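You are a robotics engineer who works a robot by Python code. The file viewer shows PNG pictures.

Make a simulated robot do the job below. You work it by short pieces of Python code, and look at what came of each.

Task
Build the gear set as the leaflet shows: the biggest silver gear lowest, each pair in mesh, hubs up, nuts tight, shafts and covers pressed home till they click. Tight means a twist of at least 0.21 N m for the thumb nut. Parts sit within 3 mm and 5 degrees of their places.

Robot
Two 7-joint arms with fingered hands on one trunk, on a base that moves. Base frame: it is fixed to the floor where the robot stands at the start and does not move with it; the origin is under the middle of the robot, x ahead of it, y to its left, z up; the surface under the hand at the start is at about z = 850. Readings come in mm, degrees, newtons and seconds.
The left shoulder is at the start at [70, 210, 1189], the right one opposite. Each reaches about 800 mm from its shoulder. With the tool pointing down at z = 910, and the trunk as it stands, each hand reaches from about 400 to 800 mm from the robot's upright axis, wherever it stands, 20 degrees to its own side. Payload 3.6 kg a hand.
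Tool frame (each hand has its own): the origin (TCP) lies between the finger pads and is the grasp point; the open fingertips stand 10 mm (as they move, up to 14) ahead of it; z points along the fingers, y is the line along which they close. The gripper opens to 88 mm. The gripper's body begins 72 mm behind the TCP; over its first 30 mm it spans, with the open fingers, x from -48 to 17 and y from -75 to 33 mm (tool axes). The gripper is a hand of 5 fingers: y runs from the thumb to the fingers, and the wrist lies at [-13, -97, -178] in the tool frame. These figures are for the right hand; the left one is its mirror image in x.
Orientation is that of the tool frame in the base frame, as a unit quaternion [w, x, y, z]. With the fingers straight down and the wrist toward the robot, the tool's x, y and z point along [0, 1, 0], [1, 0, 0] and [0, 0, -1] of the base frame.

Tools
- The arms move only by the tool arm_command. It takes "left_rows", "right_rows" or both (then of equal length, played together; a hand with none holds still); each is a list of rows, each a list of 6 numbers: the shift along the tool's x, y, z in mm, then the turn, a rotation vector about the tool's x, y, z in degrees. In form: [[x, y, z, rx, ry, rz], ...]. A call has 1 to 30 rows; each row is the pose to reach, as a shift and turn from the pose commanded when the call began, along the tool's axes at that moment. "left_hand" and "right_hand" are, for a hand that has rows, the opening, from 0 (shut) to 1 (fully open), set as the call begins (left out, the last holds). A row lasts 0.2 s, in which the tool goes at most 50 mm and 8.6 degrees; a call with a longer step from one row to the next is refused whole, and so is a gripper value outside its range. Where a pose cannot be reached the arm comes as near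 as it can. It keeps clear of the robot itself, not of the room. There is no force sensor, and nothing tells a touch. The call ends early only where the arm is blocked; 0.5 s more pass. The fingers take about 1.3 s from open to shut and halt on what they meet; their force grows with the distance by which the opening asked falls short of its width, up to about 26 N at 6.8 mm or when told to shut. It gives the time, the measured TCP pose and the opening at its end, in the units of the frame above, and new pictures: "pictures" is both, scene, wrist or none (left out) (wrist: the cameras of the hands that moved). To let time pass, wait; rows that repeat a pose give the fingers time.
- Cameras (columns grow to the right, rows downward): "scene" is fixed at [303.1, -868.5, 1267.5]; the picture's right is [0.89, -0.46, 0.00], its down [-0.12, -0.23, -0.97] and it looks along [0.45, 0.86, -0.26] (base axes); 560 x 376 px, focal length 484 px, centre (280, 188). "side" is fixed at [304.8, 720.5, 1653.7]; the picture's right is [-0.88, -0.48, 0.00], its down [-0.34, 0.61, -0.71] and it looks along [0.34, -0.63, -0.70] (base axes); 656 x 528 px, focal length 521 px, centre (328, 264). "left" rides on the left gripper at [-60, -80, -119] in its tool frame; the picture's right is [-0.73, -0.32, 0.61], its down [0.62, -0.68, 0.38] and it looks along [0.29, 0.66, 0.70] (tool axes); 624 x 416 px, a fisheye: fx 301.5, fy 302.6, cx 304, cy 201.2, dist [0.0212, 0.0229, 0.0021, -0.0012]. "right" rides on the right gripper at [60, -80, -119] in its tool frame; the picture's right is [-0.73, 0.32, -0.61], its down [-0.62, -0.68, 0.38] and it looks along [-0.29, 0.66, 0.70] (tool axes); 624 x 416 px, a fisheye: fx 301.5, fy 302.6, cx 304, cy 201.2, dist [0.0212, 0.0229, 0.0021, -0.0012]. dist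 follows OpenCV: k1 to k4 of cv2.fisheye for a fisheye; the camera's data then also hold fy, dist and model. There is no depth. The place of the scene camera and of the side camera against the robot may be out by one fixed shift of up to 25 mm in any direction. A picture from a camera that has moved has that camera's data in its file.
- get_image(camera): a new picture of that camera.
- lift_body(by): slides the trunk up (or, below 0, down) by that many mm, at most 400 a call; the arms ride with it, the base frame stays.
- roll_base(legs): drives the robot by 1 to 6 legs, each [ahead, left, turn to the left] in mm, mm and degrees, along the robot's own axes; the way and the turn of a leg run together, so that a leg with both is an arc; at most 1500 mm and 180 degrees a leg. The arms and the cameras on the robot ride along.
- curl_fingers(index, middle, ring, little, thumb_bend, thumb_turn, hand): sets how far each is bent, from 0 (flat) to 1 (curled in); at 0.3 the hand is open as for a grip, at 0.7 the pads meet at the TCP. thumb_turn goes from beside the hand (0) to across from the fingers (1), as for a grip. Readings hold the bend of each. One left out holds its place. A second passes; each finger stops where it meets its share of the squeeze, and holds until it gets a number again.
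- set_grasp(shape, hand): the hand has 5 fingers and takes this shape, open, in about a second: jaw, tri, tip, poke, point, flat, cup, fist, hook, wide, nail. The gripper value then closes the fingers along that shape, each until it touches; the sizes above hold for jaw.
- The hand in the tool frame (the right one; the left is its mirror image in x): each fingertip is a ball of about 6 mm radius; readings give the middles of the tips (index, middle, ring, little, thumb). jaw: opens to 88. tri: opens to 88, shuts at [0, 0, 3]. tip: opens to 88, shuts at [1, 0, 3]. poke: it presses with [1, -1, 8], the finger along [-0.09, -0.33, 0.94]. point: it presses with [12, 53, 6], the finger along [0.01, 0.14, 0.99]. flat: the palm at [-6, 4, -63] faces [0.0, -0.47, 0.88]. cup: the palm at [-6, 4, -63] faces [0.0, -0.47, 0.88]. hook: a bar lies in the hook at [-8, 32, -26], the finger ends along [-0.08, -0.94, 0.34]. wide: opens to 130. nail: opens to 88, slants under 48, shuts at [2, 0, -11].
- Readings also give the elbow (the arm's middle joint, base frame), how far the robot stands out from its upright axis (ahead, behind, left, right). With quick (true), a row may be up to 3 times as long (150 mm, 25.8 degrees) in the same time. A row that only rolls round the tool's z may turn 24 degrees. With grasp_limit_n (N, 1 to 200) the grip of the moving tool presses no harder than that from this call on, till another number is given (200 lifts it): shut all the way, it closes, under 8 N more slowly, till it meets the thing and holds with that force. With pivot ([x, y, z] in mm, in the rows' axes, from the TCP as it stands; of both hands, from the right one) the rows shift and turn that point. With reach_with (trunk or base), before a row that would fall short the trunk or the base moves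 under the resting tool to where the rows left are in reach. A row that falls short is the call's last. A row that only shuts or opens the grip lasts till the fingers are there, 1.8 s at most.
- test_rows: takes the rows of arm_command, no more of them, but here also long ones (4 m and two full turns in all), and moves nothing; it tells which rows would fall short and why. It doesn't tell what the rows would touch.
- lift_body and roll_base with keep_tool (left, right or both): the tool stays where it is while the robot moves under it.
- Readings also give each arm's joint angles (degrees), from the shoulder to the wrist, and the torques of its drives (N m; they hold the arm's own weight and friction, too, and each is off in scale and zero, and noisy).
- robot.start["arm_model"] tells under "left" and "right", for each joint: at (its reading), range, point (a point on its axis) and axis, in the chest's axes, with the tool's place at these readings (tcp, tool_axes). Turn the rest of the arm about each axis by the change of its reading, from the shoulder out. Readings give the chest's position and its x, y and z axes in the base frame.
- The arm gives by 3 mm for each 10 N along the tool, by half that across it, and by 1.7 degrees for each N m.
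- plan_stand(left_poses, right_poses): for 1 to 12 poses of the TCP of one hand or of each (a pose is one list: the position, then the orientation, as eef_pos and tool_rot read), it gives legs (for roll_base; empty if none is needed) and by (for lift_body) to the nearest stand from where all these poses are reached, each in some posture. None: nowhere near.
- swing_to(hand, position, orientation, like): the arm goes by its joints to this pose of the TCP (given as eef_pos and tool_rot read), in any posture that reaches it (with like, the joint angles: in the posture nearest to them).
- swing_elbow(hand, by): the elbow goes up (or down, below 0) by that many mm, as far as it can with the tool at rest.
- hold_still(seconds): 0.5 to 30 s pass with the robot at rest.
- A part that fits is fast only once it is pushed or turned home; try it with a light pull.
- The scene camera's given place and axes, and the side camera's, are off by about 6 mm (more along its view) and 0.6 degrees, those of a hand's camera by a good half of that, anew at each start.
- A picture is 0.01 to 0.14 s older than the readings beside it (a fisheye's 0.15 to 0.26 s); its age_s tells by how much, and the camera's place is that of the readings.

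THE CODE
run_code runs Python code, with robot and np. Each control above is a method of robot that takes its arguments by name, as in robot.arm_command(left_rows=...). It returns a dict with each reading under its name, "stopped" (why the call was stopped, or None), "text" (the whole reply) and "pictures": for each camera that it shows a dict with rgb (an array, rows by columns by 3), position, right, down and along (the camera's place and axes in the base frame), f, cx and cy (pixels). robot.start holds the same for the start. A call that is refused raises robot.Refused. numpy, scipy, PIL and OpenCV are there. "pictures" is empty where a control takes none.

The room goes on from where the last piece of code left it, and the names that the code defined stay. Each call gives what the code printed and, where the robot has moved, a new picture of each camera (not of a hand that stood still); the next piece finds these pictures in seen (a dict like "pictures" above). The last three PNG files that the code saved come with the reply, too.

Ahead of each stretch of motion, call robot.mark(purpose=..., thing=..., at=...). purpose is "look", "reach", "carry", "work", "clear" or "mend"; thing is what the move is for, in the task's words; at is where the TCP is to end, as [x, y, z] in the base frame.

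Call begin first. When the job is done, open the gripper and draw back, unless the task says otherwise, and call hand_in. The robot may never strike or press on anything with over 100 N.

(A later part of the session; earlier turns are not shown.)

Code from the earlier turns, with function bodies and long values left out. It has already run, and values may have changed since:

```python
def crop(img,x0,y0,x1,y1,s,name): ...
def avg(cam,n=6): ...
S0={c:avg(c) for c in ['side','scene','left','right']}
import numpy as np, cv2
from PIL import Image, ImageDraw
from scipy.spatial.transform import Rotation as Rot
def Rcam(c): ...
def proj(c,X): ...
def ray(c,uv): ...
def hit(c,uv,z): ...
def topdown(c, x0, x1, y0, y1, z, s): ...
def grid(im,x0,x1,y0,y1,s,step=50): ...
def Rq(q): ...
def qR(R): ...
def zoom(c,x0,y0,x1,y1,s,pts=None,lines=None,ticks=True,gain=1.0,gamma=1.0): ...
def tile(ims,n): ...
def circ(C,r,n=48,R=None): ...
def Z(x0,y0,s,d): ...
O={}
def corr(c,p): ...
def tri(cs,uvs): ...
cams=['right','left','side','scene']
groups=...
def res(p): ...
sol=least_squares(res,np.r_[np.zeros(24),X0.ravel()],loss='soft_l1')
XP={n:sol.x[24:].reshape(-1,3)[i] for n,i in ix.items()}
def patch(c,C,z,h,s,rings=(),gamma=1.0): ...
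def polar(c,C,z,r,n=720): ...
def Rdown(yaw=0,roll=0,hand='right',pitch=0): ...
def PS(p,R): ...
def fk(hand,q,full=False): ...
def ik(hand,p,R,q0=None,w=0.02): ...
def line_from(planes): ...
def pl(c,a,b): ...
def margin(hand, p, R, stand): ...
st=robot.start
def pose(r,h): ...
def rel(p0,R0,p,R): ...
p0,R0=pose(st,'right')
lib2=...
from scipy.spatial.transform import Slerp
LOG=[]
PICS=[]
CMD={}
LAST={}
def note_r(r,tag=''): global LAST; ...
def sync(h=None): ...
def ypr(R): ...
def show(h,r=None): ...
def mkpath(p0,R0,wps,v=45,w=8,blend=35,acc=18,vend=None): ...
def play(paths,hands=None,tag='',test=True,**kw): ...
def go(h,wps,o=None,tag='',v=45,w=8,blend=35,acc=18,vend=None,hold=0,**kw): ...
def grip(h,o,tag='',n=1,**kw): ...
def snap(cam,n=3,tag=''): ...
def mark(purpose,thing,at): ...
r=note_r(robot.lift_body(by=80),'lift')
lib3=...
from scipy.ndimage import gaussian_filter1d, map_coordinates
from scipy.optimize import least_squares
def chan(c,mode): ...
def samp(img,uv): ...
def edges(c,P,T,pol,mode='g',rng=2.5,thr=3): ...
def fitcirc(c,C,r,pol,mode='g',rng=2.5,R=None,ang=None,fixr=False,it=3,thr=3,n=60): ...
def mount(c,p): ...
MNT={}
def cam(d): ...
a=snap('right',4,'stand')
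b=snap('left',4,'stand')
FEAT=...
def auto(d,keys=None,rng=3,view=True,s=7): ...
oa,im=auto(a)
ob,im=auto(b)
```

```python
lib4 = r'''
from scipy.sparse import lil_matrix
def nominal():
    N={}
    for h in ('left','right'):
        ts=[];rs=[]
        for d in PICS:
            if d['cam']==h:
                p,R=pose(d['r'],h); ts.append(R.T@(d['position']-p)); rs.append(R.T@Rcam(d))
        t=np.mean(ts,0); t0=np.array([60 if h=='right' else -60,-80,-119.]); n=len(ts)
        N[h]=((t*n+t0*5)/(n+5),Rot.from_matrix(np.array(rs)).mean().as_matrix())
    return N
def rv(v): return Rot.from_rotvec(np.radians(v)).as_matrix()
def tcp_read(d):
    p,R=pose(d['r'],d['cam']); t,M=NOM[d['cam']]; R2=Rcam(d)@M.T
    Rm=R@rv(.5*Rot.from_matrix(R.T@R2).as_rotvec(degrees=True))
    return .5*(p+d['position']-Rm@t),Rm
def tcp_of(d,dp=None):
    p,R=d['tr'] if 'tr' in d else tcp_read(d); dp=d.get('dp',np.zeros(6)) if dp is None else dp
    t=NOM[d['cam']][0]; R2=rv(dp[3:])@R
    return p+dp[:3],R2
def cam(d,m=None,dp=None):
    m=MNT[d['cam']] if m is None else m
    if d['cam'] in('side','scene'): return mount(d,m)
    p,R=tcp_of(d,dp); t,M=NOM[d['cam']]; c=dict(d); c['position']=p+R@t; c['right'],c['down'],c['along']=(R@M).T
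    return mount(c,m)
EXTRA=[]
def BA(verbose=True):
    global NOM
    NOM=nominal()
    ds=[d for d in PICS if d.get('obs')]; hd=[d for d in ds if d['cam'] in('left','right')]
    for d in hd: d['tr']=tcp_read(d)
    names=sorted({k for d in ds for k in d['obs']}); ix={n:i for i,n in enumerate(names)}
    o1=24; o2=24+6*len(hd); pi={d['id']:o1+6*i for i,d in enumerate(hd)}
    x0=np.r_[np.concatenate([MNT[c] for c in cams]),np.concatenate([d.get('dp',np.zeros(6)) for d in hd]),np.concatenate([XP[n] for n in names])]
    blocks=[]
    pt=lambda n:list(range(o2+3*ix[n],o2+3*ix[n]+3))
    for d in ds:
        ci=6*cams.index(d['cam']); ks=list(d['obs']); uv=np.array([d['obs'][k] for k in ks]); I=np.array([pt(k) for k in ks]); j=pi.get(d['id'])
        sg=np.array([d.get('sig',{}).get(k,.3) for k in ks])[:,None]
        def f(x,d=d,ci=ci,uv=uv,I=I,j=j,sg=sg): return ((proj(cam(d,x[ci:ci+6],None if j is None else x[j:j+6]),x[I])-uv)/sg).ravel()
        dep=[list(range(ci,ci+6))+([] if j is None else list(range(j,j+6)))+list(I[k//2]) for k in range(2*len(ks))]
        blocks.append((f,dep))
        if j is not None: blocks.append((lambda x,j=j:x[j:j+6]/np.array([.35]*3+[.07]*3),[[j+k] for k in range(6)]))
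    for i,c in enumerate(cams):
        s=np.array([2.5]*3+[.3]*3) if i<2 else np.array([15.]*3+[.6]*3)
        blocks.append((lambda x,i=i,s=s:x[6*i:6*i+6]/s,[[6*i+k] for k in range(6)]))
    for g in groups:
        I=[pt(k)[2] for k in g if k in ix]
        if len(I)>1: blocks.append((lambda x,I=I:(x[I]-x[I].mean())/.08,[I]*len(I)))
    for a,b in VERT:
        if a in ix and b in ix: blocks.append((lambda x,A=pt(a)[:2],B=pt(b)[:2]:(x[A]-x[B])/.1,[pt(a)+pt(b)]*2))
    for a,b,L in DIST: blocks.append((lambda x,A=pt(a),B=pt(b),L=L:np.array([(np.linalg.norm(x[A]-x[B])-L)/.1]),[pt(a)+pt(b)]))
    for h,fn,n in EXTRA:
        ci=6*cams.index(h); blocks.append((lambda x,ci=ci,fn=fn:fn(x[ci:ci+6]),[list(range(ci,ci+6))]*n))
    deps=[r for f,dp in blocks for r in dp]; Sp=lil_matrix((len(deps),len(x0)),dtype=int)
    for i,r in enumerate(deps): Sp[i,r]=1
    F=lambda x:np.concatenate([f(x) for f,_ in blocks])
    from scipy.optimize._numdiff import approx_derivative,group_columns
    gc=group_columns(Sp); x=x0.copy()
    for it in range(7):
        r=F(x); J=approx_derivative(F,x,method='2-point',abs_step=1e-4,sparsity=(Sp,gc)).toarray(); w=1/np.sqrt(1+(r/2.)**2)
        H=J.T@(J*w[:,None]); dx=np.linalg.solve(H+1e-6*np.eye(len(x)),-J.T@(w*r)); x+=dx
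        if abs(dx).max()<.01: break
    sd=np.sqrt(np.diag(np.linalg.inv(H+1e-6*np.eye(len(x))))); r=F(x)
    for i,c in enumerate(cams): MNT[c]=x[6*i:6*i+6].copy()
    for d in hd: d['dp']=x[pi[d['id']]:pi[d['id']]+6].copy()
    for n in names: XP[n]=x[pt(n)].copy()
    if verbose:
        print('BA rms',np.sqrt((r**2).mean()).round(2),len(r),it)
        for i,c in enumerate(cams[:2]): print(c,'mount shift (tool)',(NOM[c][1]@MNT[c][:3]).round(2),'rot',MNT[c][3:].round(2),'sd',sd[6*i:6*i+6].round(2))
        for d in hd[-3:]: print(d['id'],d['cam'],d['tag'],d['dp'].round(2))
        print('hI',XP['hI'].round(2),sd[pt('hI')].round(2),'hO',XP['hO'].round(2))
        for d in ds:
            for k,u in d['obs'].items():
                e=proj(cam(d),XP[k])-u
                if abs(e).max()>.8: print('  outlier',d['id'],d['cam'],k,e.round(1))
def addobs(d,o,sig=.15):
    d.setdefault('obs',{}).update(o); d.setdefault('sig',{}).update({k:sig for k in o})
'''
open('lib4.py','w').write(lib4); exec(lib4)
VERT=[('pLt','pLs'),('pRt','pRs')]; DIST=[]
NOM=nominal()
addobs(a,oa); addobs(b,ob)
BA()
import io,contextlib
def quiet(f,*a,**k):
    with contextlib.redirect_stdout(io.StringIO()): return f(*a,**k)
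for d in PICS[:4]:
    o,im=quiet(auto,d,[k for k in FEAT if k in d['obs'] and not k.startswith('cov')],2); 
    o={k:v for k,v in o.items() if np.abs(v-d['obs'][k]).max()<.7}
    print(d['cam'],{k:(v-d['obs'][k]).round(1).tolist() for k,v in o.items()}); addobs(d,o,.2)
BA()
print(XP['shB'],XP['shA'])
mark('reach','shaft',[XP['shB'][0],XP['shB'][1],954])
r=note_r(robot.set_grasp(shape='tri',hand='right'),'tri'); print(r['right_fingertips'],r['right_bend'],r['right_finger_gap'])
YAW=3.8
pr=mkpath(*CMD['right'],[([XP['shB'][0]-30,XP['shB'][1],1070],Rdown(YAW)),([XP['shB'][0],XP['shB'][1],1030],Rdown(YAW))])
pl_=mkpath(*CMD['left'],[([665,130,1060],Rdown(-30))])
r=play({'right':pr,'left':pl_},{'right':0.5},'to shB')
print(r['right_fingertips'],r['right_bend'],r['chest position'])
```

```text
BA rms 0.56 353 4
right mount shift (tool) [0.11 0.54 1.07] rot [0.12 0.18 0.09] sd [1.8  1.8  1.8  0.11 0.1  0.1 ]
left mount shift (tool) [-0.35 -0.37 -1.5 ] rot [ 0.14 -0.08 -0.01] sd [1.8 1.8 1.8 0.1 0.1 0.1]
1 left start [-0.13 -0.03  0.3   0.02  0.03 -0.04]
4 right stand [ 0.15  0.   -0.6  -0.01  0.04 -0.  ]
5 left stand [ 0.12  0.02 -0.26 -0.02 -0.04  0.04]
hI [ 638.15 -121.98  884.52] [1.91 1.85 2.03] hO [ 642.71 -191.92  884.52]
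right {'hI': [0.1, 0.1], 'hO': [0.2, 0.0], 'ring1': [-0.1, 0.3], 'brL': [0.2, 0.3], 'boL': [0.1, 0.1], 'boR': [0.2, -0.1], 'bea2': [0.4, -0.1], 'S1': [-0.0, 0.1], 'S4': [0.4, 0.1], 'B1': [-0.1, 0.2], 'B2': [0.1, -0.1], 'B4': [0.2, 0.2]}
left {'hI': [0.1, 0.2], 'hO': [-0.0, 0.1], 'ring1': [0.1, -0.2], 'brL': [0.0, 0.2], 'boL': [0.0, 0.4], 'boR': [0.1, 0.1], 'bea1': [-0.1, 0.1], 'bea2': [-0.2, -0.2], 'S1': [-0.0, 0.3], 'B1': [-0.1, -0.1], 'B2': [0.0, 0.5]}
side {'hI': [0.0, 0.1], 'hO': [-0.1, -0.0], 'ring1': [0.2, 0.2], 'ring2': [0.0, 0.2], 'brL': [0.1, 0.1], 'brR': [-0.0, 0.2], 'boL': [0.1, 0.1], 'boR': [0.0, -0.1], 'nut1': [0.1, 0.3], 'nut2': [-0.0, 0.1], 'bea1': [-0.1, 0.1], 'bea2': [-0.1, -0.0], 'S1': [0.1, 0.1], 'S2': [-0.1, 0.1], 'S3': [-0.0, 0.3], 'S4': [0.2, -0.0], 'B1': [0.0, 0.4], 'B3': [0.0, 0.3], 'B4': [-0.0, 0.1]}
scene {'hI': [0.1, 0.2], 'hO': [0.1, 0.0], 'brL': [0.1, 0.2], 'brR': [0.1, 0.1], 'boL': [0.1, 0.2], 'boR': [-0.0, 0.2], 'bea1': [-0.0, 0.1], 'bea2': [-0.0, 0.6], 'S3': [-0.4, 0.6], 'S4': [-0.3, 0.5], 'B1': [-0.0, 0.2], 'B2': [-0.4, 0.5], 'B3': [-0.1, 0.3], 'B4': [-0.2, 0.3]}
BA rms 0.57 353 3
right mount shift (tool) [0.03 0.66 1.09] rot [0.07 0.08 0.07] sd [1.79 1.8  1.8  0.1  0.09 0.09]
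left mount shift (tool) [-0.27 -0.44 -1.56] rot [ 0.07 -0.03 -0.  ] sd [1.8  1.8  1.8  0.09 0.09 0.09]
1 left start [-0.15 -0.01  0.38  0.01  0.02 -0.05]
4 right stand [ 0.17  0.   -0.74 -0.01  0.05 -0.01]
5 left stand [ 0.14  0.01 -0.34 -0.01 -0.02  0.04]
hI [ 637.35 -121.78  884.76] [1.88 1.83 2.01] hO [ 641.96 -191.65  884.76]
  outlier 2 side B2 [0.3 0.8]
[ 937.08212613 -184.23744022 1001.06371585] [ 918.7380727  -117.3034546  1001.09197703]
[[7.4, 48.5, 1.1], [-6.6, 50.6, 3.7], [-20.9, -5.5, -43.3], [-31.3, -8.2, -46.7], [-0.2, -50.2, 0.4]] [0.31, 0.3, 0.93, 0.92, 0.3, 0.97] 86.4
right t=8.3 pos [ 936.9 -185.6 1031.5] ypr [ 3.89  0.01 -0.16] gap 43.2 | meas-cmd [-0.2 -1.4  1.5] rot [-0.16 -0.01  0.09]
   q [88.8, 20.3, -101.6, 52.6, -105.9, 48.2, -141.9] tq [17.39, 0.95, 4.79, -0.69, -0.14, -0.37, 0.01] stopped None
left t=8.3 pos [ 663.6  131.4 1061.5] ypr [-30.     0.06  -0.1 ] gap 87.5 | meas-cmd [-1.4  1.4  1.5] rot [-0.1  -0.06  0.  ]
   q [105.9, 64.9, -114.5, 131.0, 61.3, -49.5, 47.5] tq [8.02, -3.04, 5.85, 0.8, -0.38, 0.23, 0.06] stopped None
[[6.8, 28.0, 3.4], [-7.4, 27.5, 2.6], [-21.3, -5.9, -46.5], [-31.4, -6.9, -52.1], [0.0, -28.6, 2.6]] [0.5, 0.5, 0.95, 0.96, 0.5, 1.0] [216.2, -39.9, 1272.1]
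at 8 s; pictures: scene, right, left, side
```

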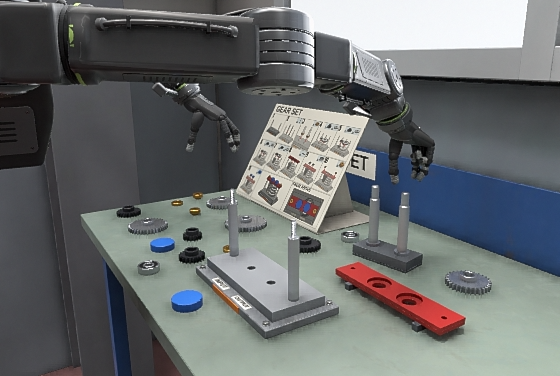

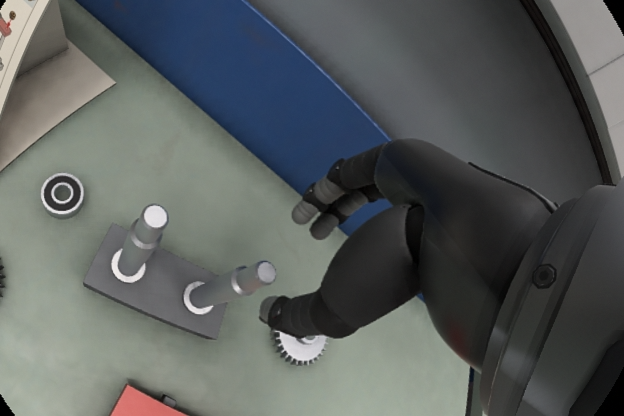

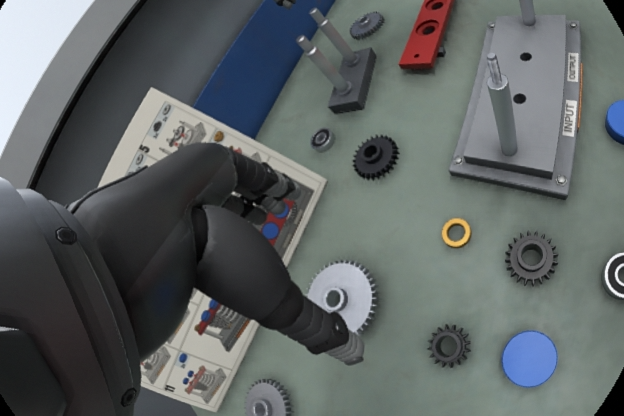

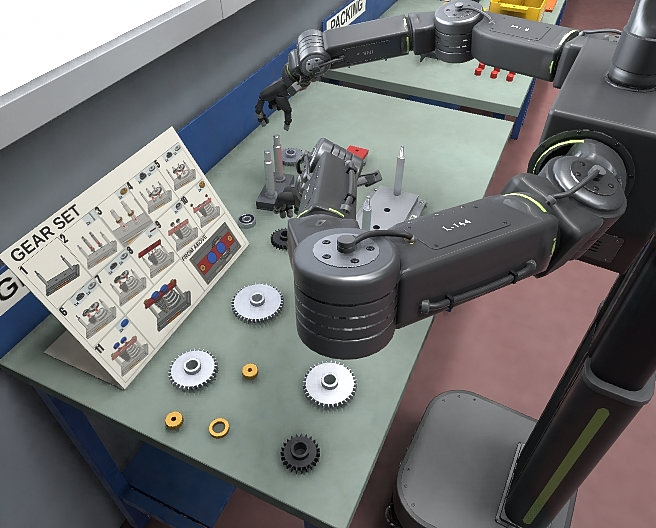

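```python
a=snap('right',4,'over shB'); b=snap('left',4,'park'); sc=snap('scene',2,'over shB'); sd_=snap('side',2,'over shB')
def tips(h,r=None,pR=None):
    r=r or LAST; p,R=pR or pose(r,h); return p+np.array(r[h+'_fingertips'])@R.T
def ball(c,X,r):
    d=X-c['position']; d/=np.linalg.norm(d); u=np.cross(d,[0,0,1.]); u/=np.linalg.norm(u); v=np.cross(d,u)
    return proj(c,circ(X,r,32,np.array([u,v,d]).T))
def cyl(c,P0,P1,r,caps=True):
    P0=np.array(P0,float);P1=np.array(P1,float); ax=(P1-P0)/np.linalg.norm(P1-P0); v=P0-c['position']; v-=ax*(v@ax); D=np.linalg.norm(v); v/=D; u=np.cross(ax,v)
    s=r/D; L=[]
    for sg in (1,-1):
        o=r*(sg*u*np.sqrt(1-s*s)-v*s); L.append(proj(c,np.linspace(P0+o,P1+o,12)))
    if caps:
        R=np.array([u,v,ax]).T; L+=[proj(c,circ(P0,r,32,R)),proj(c,circ(P1,r,32,R))]
    return L
def shaft_lines(c,T,ax=np.array([0,0,1.]),plug=False):
    L=cyl(c,T,T-27*ax,7.2)+cyl(c,T-30*ax,T-122*ax,9.5)+cyl(c,T-122*ax,T-126*ax,14)
    return L+(cyl(c,T-126*ax,T-146*ax,7.3) if plug else [])
c=cam(a)
L=[ball(c,X,6) for X in tips('right',pR=tcp_of(a))[[0,1,4]]]+shaft_lines(c,XP['shA'])+shaft_lines(c,XP['shB'])
zoom(c,80,170,350,350,5.5,lines=L,gamma=.75).save('a.png')
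c=cam(sc); c2=cam(sd_)
tile([zoom(c,350,130,450,265,7,lines=[ball(c,X,6) for X in tips('right')[[0,1,4]]]+shaft_lines(c,XP['shA'])+shaft_lines(c,XP['shB']),gamma=.7),zoom(c2,235,75,335,210,7,lines=[ball(c2,X,6) for X in tips('right')[[0,1,4]]]+shaft_lines(c2,XP['shB']),gamma=.7)],2).save('b.png')
ob,im=auto(b); im.save('c.png')
```

```text
hI d [0.1 0.7] r 7.59 rms 0.08 share 1.0 
hO d [0.1 1.2] r 7.54 rms 0.08 share 1.0 
ring1 d [-0.  -0.1] r 10.07 rms 0.13 share 1.0 
brL d [-0.5  0.8] r 4.04 rms 0.09 share 1.0 
boL d [-0.9  1.6] r 11.45 rms 0.11 share 1.0 
cov2 d [0.5 0.5] r 24.9 rms 0.11 share 1.0 
bea2 d [-1.7 -0.1] r 17.07 rms 0.17 share 0.92 
S1 d [-0.5 -0.6] r 9.99 rms 0.17 share 0.97 
S3 d [-1.2 -2.3] r 9.82 rms 0.21 share 0.57 
S4 d [-2.5  1.4] r 8.38 rms 0.16 share 1.0 BAD
B1 d [-0.2 -0. ] r 10.65 rms 0.19 share 1.0 
B2 d [0.2 0.5] r 10.63 rms 0.13 share 1.0 
B4 d [-0.6  0.2] r 9.25 rms 0.13 share 0.92
at 8 s; pictures: a.png, b.png, c.png
```

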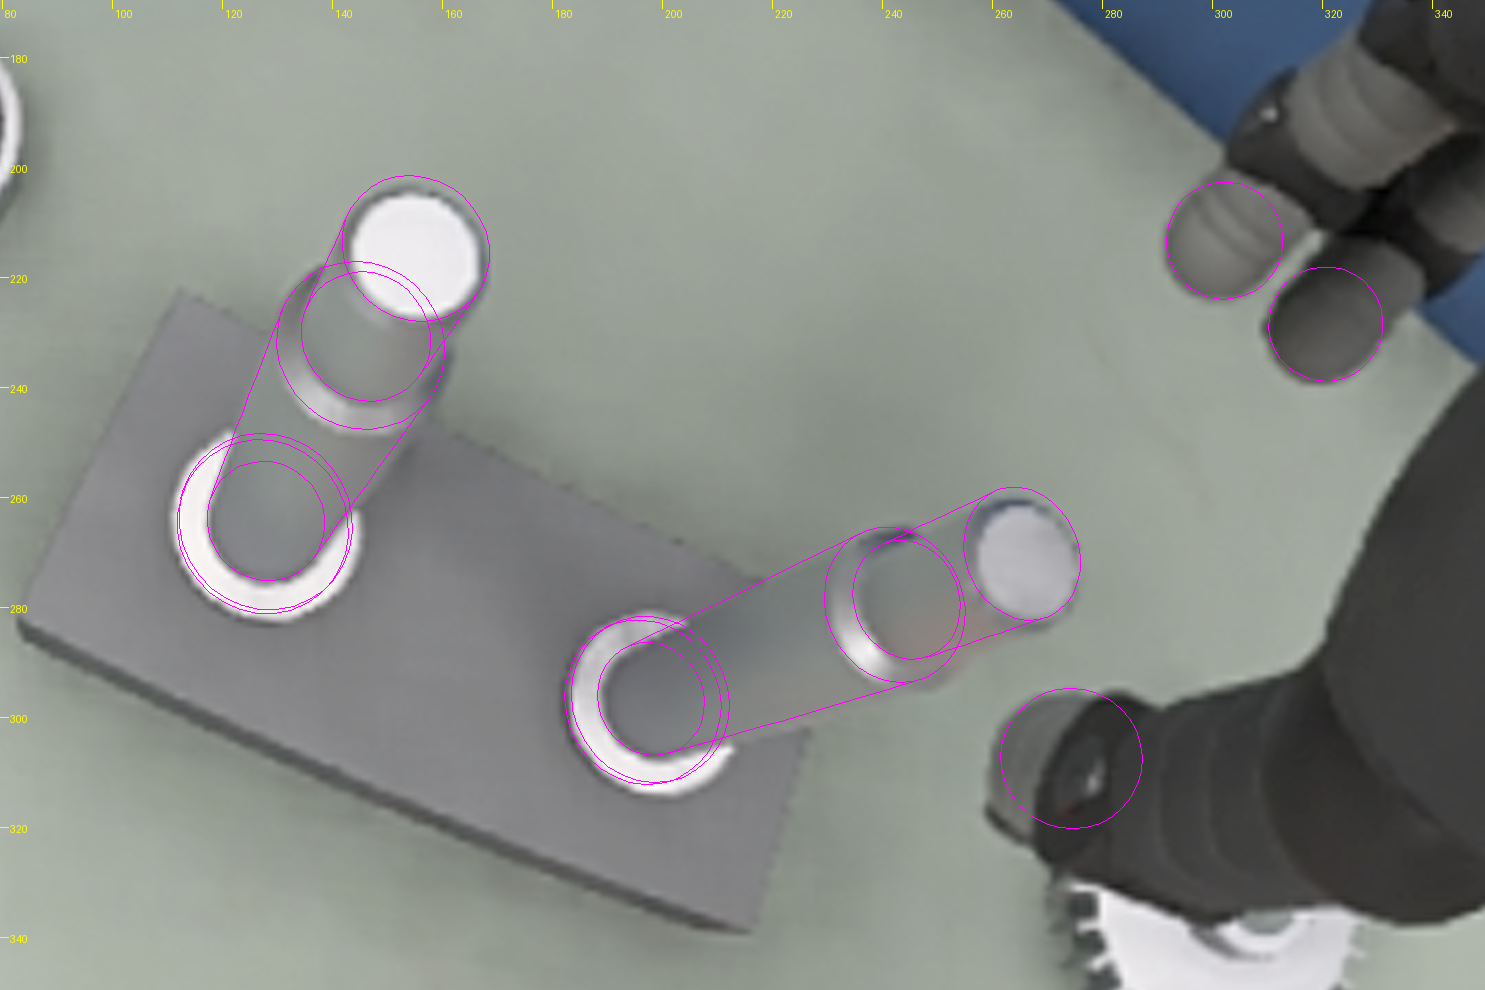

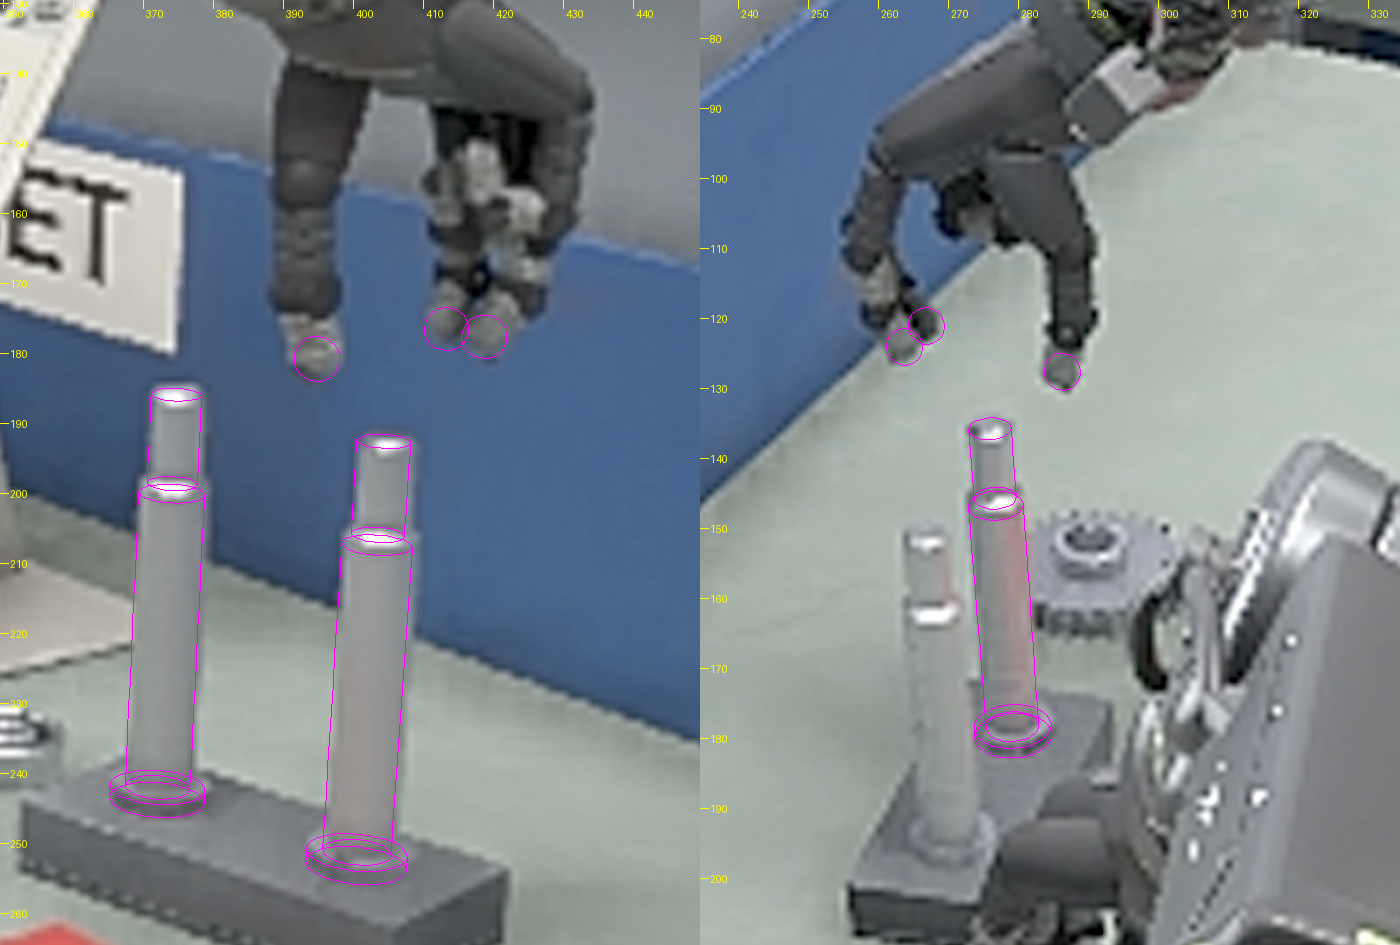

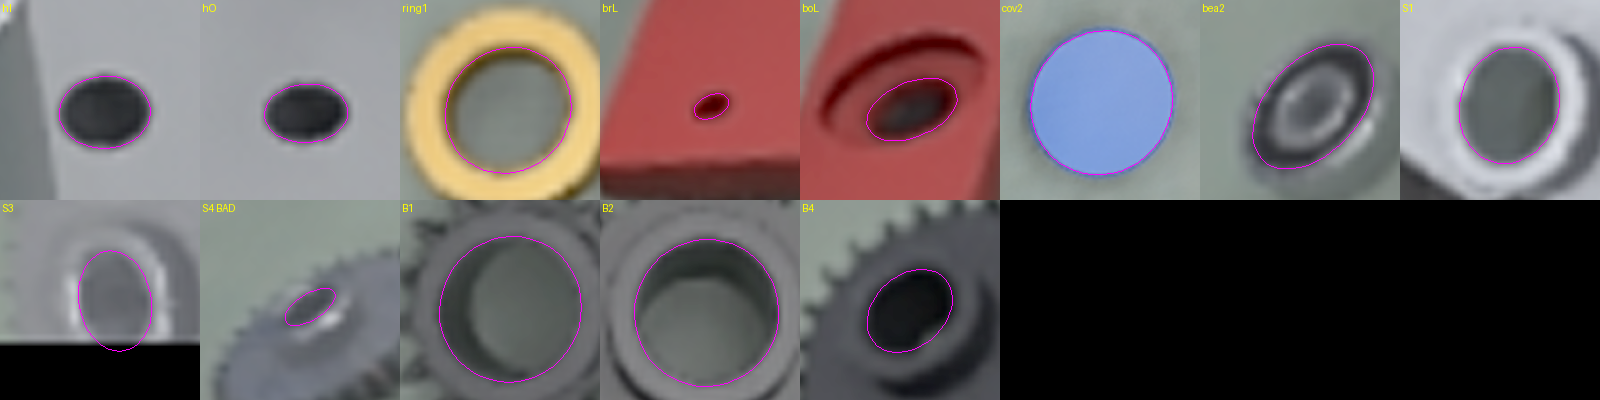

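```python
addobs(b,{k:v for k,v in ob.items() if k not in('S3','boL')})
c=cam(a); oa,_=auto(a,['bea2'])
for k in('shA','shB'):
    f=fitcirc(c,XP[k],6,-1,'g',3); print(k,f['C']-XP[k],f['r'],f['rms'],f['share']); oa[k]=f['uv']
    f=fitcirc(c,XP[k]-[0,0,122],15,-1,'g',3); print(k,'collar',f['C']-XP[k],f['r'],f['rms'],f['share'])
addobs(a,oa,.2); BA(); print(XP['shA'],XP['shB'],XP['S1'],XP['ring1'])
c=cam(a)
for k in('shA','shB'):
    f=fitcirc(c,XP[k]-[0,0,122],15,-1,'g',3); print(k,'collar',f['C']-XP[k],f['r'],f['rms'],f['share'])
print('tcp',tcp_of(a)[0],ypr(tcp_of(a)[1]))
```

```text
bea2 d [-1.7 -0.6] r 17.57 rms 0.12 share 1.0 
shA [-0.63722184 -0.48200523  0.        ] 6.025600540856662 0.15518782922816848 1.0
shA collar [-1.19549955e-01 -3.94287646e-01 -1.22000000e+02] 15.074120177958973 0.15359172998088624 0.75
shB [-0.71682226 -0.93834108  0.        ] 5.934104617898707 0.20771539507271197 1.0
shB collar [ 4.73605682e-02 -1.25191168e+00 -1.22000000e+02] 15.133977150530939 0.14327465733919367 0.7666666666666667
BA rms 0.6 391 4
right mount shift (tool) [-0.42  1.17  1.38] rot [0.02 0.13 0.04] sd [1.33 1.15 1.42 0.08 0.07 0.08]
left mount shift (tool) [-1.03  0.35 -1.85] rot [0.05 0.02 0.02] sd [1.3  1.13 1.41 0.07 0.07 0.07]
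5 left stand [ 0.14 -0.02 -0.88 -0.01  0.01  0.04]
6 right over shB [ 0.17  0.06 -0.07  0.01 -0.05 -0.04]
7 left park [-0.03 -0.03  0.51 -0.02 -0.03  0.01]
hI [ 637.45 -122.69  884.94] [0.91 0.92 1.87] hO [ 642.02 -192.45  884.93]
  outlier 2 side B2 [0.3 0.9]
[ 918.71429804 -118.27035537 1001.03128127] [ 936.84107023 -185.47554921 1001.0092515 ] [760.11661836 176.90838257 872.99219065] [664.57355799  45.93060289 858.47576883]
shA collar [ 6.69966437e-01  5.75341218e-02 -1.22000000e+02] 15.044980111172903 0.15396648463360268 0.75
shB collar [   0.91513697   -0.44058237 -122.        ] 15.097981234590938 0.14284060161795956 0.7666666666666667
tcp [ 937.8673816  -185.42693609 1030.9255118 ] [ 3.80062378  0.0089279  -0.07311878]
at 8 s; pictures: none, as the robot has not moved
```

```python
CMD['right']=tcp_of(a); CMD['left']=tcp_of(b)
T=XP['shB']
r=go('right',[([T[0],T[1],T[2]-45],Rdown(YAW))],v=25,acc=10,tag='down shB')
r=grip('right',0,'grip shB'); print(r['right_fingertips'],r['right_bend'])
a=snap('right',4,'grip shB'); c=cam(a)
L=[ball(c,X,6) for X in tips('right',pR=tcp_of(a))[[0,1,4]]]+shaft_lines(c,XP['shB'])
zoom(c,170,170,420,340,5.5,lines=L,gamma=.7).save('a.png')
print(tcp_of(a)[0])
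```

```text
right t=10.7 pos [ 935.  -184.5  957.1] ypr [ 3.89  0.01 -0.16] gap 43.2 | meas-cmd [-1.8  1.   1.1] rot [-0.16 -0.01  0.09]
   q [81.5, 17.5, -103.2, 47.0, -108.8, 41.1, -140.7] tq [17.91, 1.12, 4.12, -0.46, -0.19, -0.31, 0.07] stopped None
right t=12.6 pos [ 935.5 -183.5  956.4] ypr [ 3.89  0.01 -0.16] gap 12.7 | meas-cmd [-1.3  2.   0.4] rot [-0.16 -0.01  0.09]
   q [81.5, 17.5, -103.2, 47.1, -108.9, 41.1, -140.6] tq [18.56, 1.43, 4.11, -0.6, -0.24, -0.36, 0.04] stopped None
[[7.5, 10.2, 2.8], [-7.3, 15.0, 3.1], [-20.9, -6.2, -49.2], [-30.6, -6.1, -55.3], [1.4, -11.4, 1.7]] [0.66, 0.63, 0.97, 0.99, 0.65, 1.0]
[ 935.69126452 -183.7323333   956.70318647]
at 13 s; pictures: scene, right, side, a.png
```

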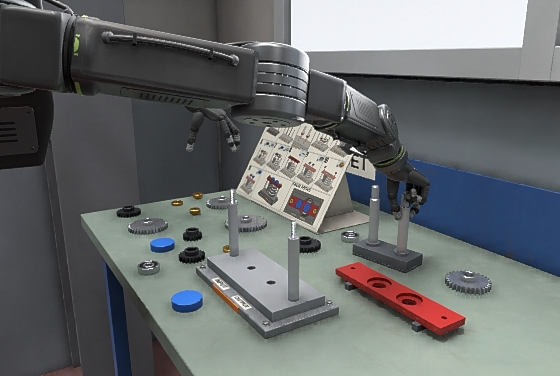

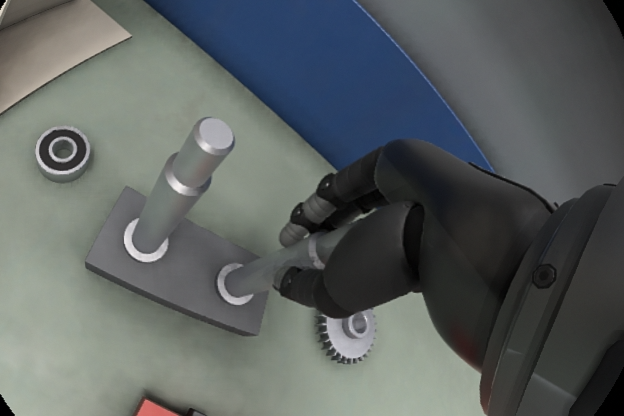

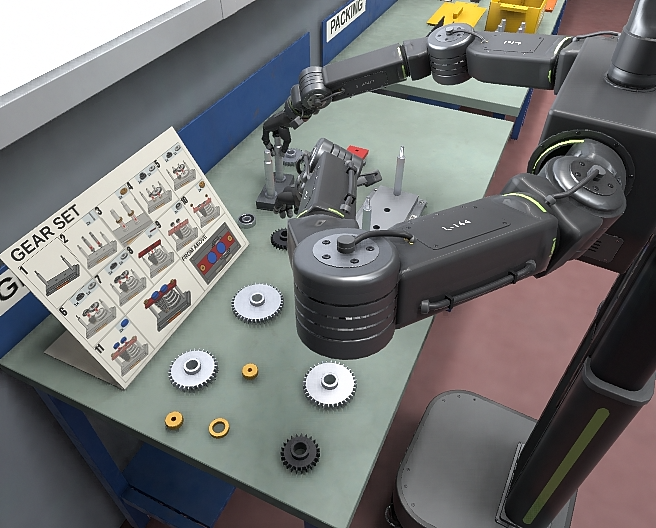

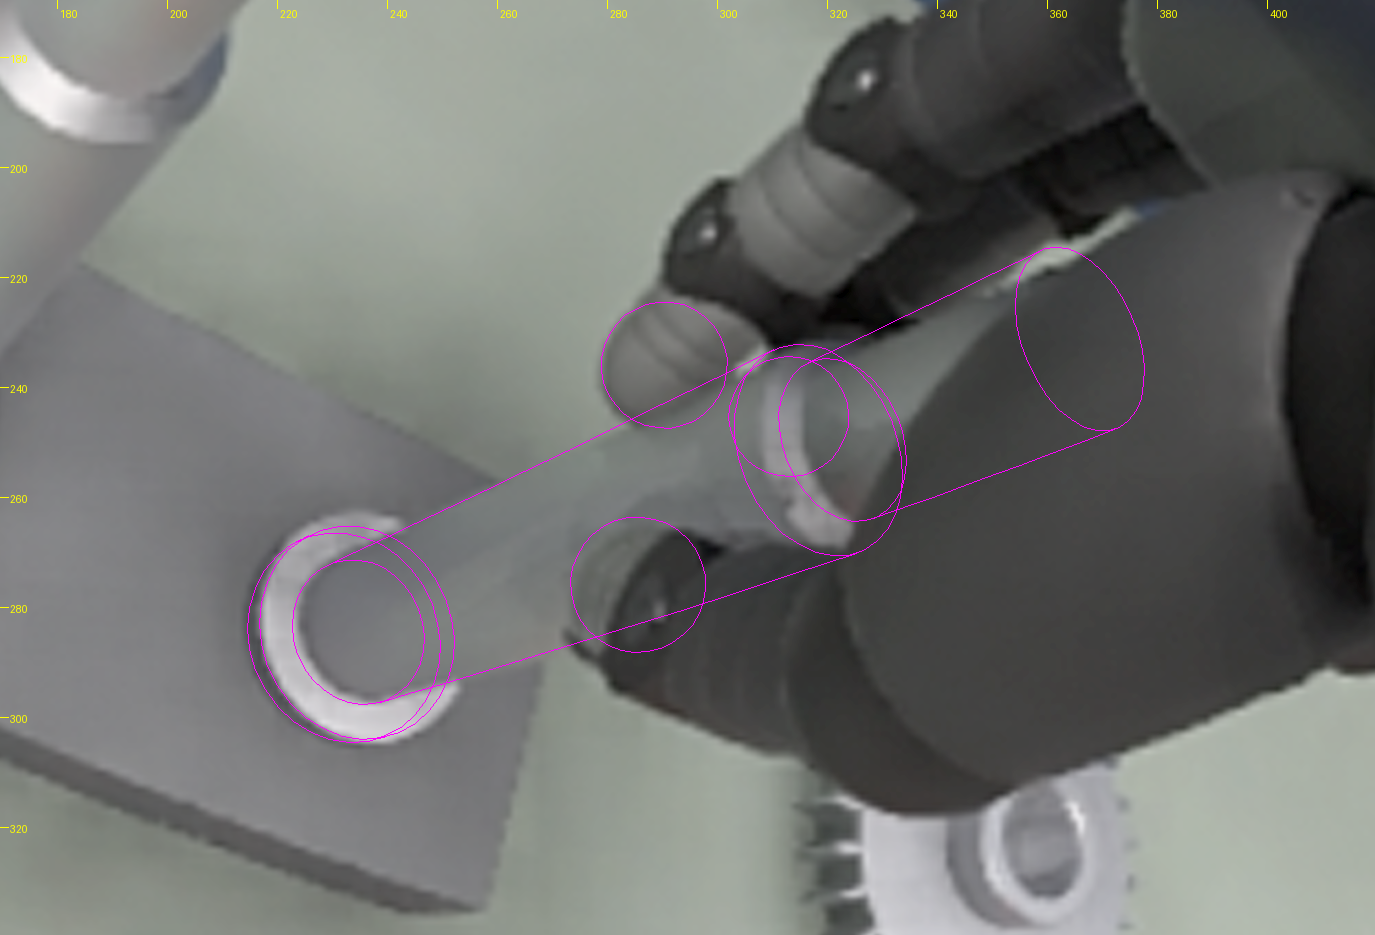

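```python
c=cam(a); oa,_=auto(a,['bea2','S4']); f=fitcirc(c,XP['shA'],6,-1,'g',5); print(f['C']-XP['shA'],f['r'],f['share']); oa['shA']=f['uv']; addobs(a,oa,.2)
H=XP['hI']
mark('carry','shaft',[H[0],H[1],968])
p=CMD['right'][0]
r=go('right',[(p+[0,0,32],None)],v=12,acc=6,vend=12,tag='lift shB')
p=CMD['right'][0]
r=go('right',[(p+[0,0,35],None),([H[0]+40,H[1]-5,1020],None),([H[0]-1,H[1]+2,1000],Rdown(YAW))],v=40,acc=12,tag='carry shB',blend=25); print(r['right_fingertips'],r['right_bend'])
a=snap('right',4,'shB over hI'); b=snap('left',4,'park'); sc=snap('scene',2,'shB over hI')
```

```text
bea2 d [ 0.6 -0.1] r 17.45 rms 0.21 share 1.0 
S4 d [0.4 1.2] r 10.03 rms 0.25 share 0.82 
[0.80699088 0.15740955 0.        ] 5.946212890985787 0.9
right t=14.0 pos [ 934.1 -184.7  988.7] ypr [ 3.89  0.01 -0.16] gap 7.5 | meas-cmd [-2.7  0.8  0.7] rot [-0.16 -0.01  0.09]
   q [84.8, 19.5, -102.7, 51.2, -108.4, 44.3, -140.0] tq [19.75, 1.03, 5.71, -0.51, -0.2, -0.48, -0.03] stopped None
right t=17.9 pos [ 634.6 -119.   999.1] ypr [ 3.89  0.01 -0.16] gap 0.3 | meas-cmd [-1.8  1.7 -0.9] rot [-0.16 -0.01  0.09]
   q [100.8, 34.1, -121.6, 133.0, -140.1, 73.5, -71.0] tq [11.04, 0.67, 4.78, 0.32, -0.38, 0.17, 0.04] stopped None
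[[6.6, -1.3, 1.7], [-7.9, -5.9, -3.1], [-21.1, -3.6, -54.4], [-32.0, -5.7, -59.0], [0.1, 8.6, -3.3]] [0.71, 0.75, 1.0, 1.0, 0.75, 1.0]
at 18 s; pictures: scene, right, side
```

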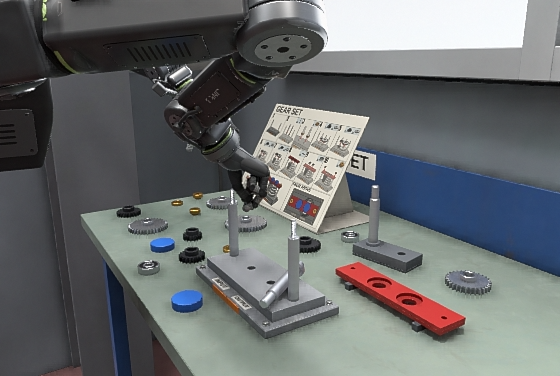

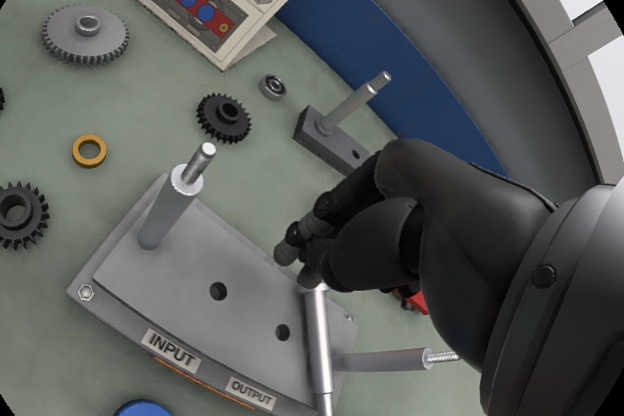

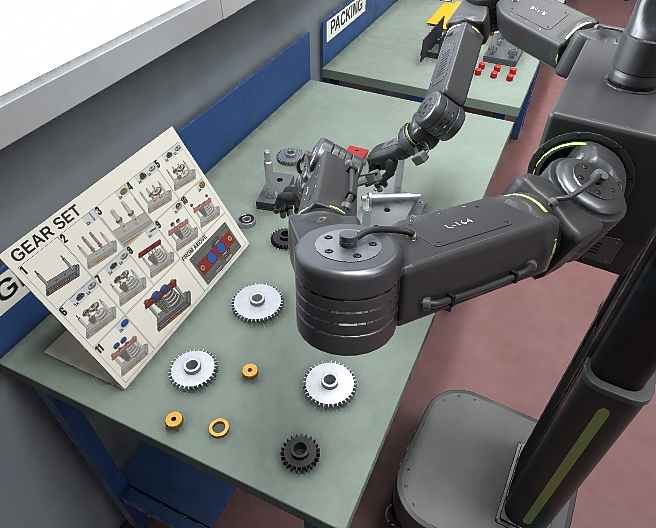

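```python
a=snap('right',4,'dropped'); b=snap('left',4,'dropped'); sc=snap('scene',2,'dropped'); sd_=snap('side',2,'dropped')
zoom(cam(a),200,200,480,416,5,gamma=.75).save('a.png')
tile([zoom(cam(sc),190,160,350,345,5,gamma=.8),zoom(cam(sd_),300,130,460,280,5,gamma=.8)],2).save('b.png')
zoom(cam(b),300,0,624,220,4.5,gamma=.75).save('c.png')
for t,r,cm in LOG[-4:]: print(t,r['time'],r['right_fingertips'],r['right_bend'],r['right_finger_gap'])
```

```text
down shB 10.7 [[6.8, 28.0, 3.4], [-7.4, 27.5, 2.6], [-21.3, -5.9, -46.5], [-31.4, -6.9, -52.1], [0.0, -28.6, 2.6]] [0.5, 0.5, 0.95, 0.96, 0.5, 1.0] 43.2
grip shB 12.6 [[7.5, 10.2, 2.8], [-7.3, 15.0, 3.1], [-20.9, -6.2, -49.2], [-30.6, -6.1, -55.3], [1.4, -11.4, 1.7]] [0.66, 0.63, 0.97, 0.99, 0.65, 1.0] 12.7
lift shB 14.0 [[5.4, -1.3, -0.6], [-8.9, 20.5, 5.1], [-21.1, -3.6, -54.4], [-30.5, -4.1, -58.7], [-2.5, -4.3, -0.3]] [0.73, 0.56, 1.0, 1.0, 0.67, 1.0] 7.5
carry shB 17.9 [[6.6, -1.3, 1.7], [-7.9, -5.9, -3.1], [-21.1, -3.6, -54.4], [-32.0, -5.7, -59.0], [0.1, 8.6, -3.3]] [0.71, 0.75, 1.0, 1.0, 0.75, 1.0] 0.3
at 18 s; pictures: a.png, b.png, c.png
```

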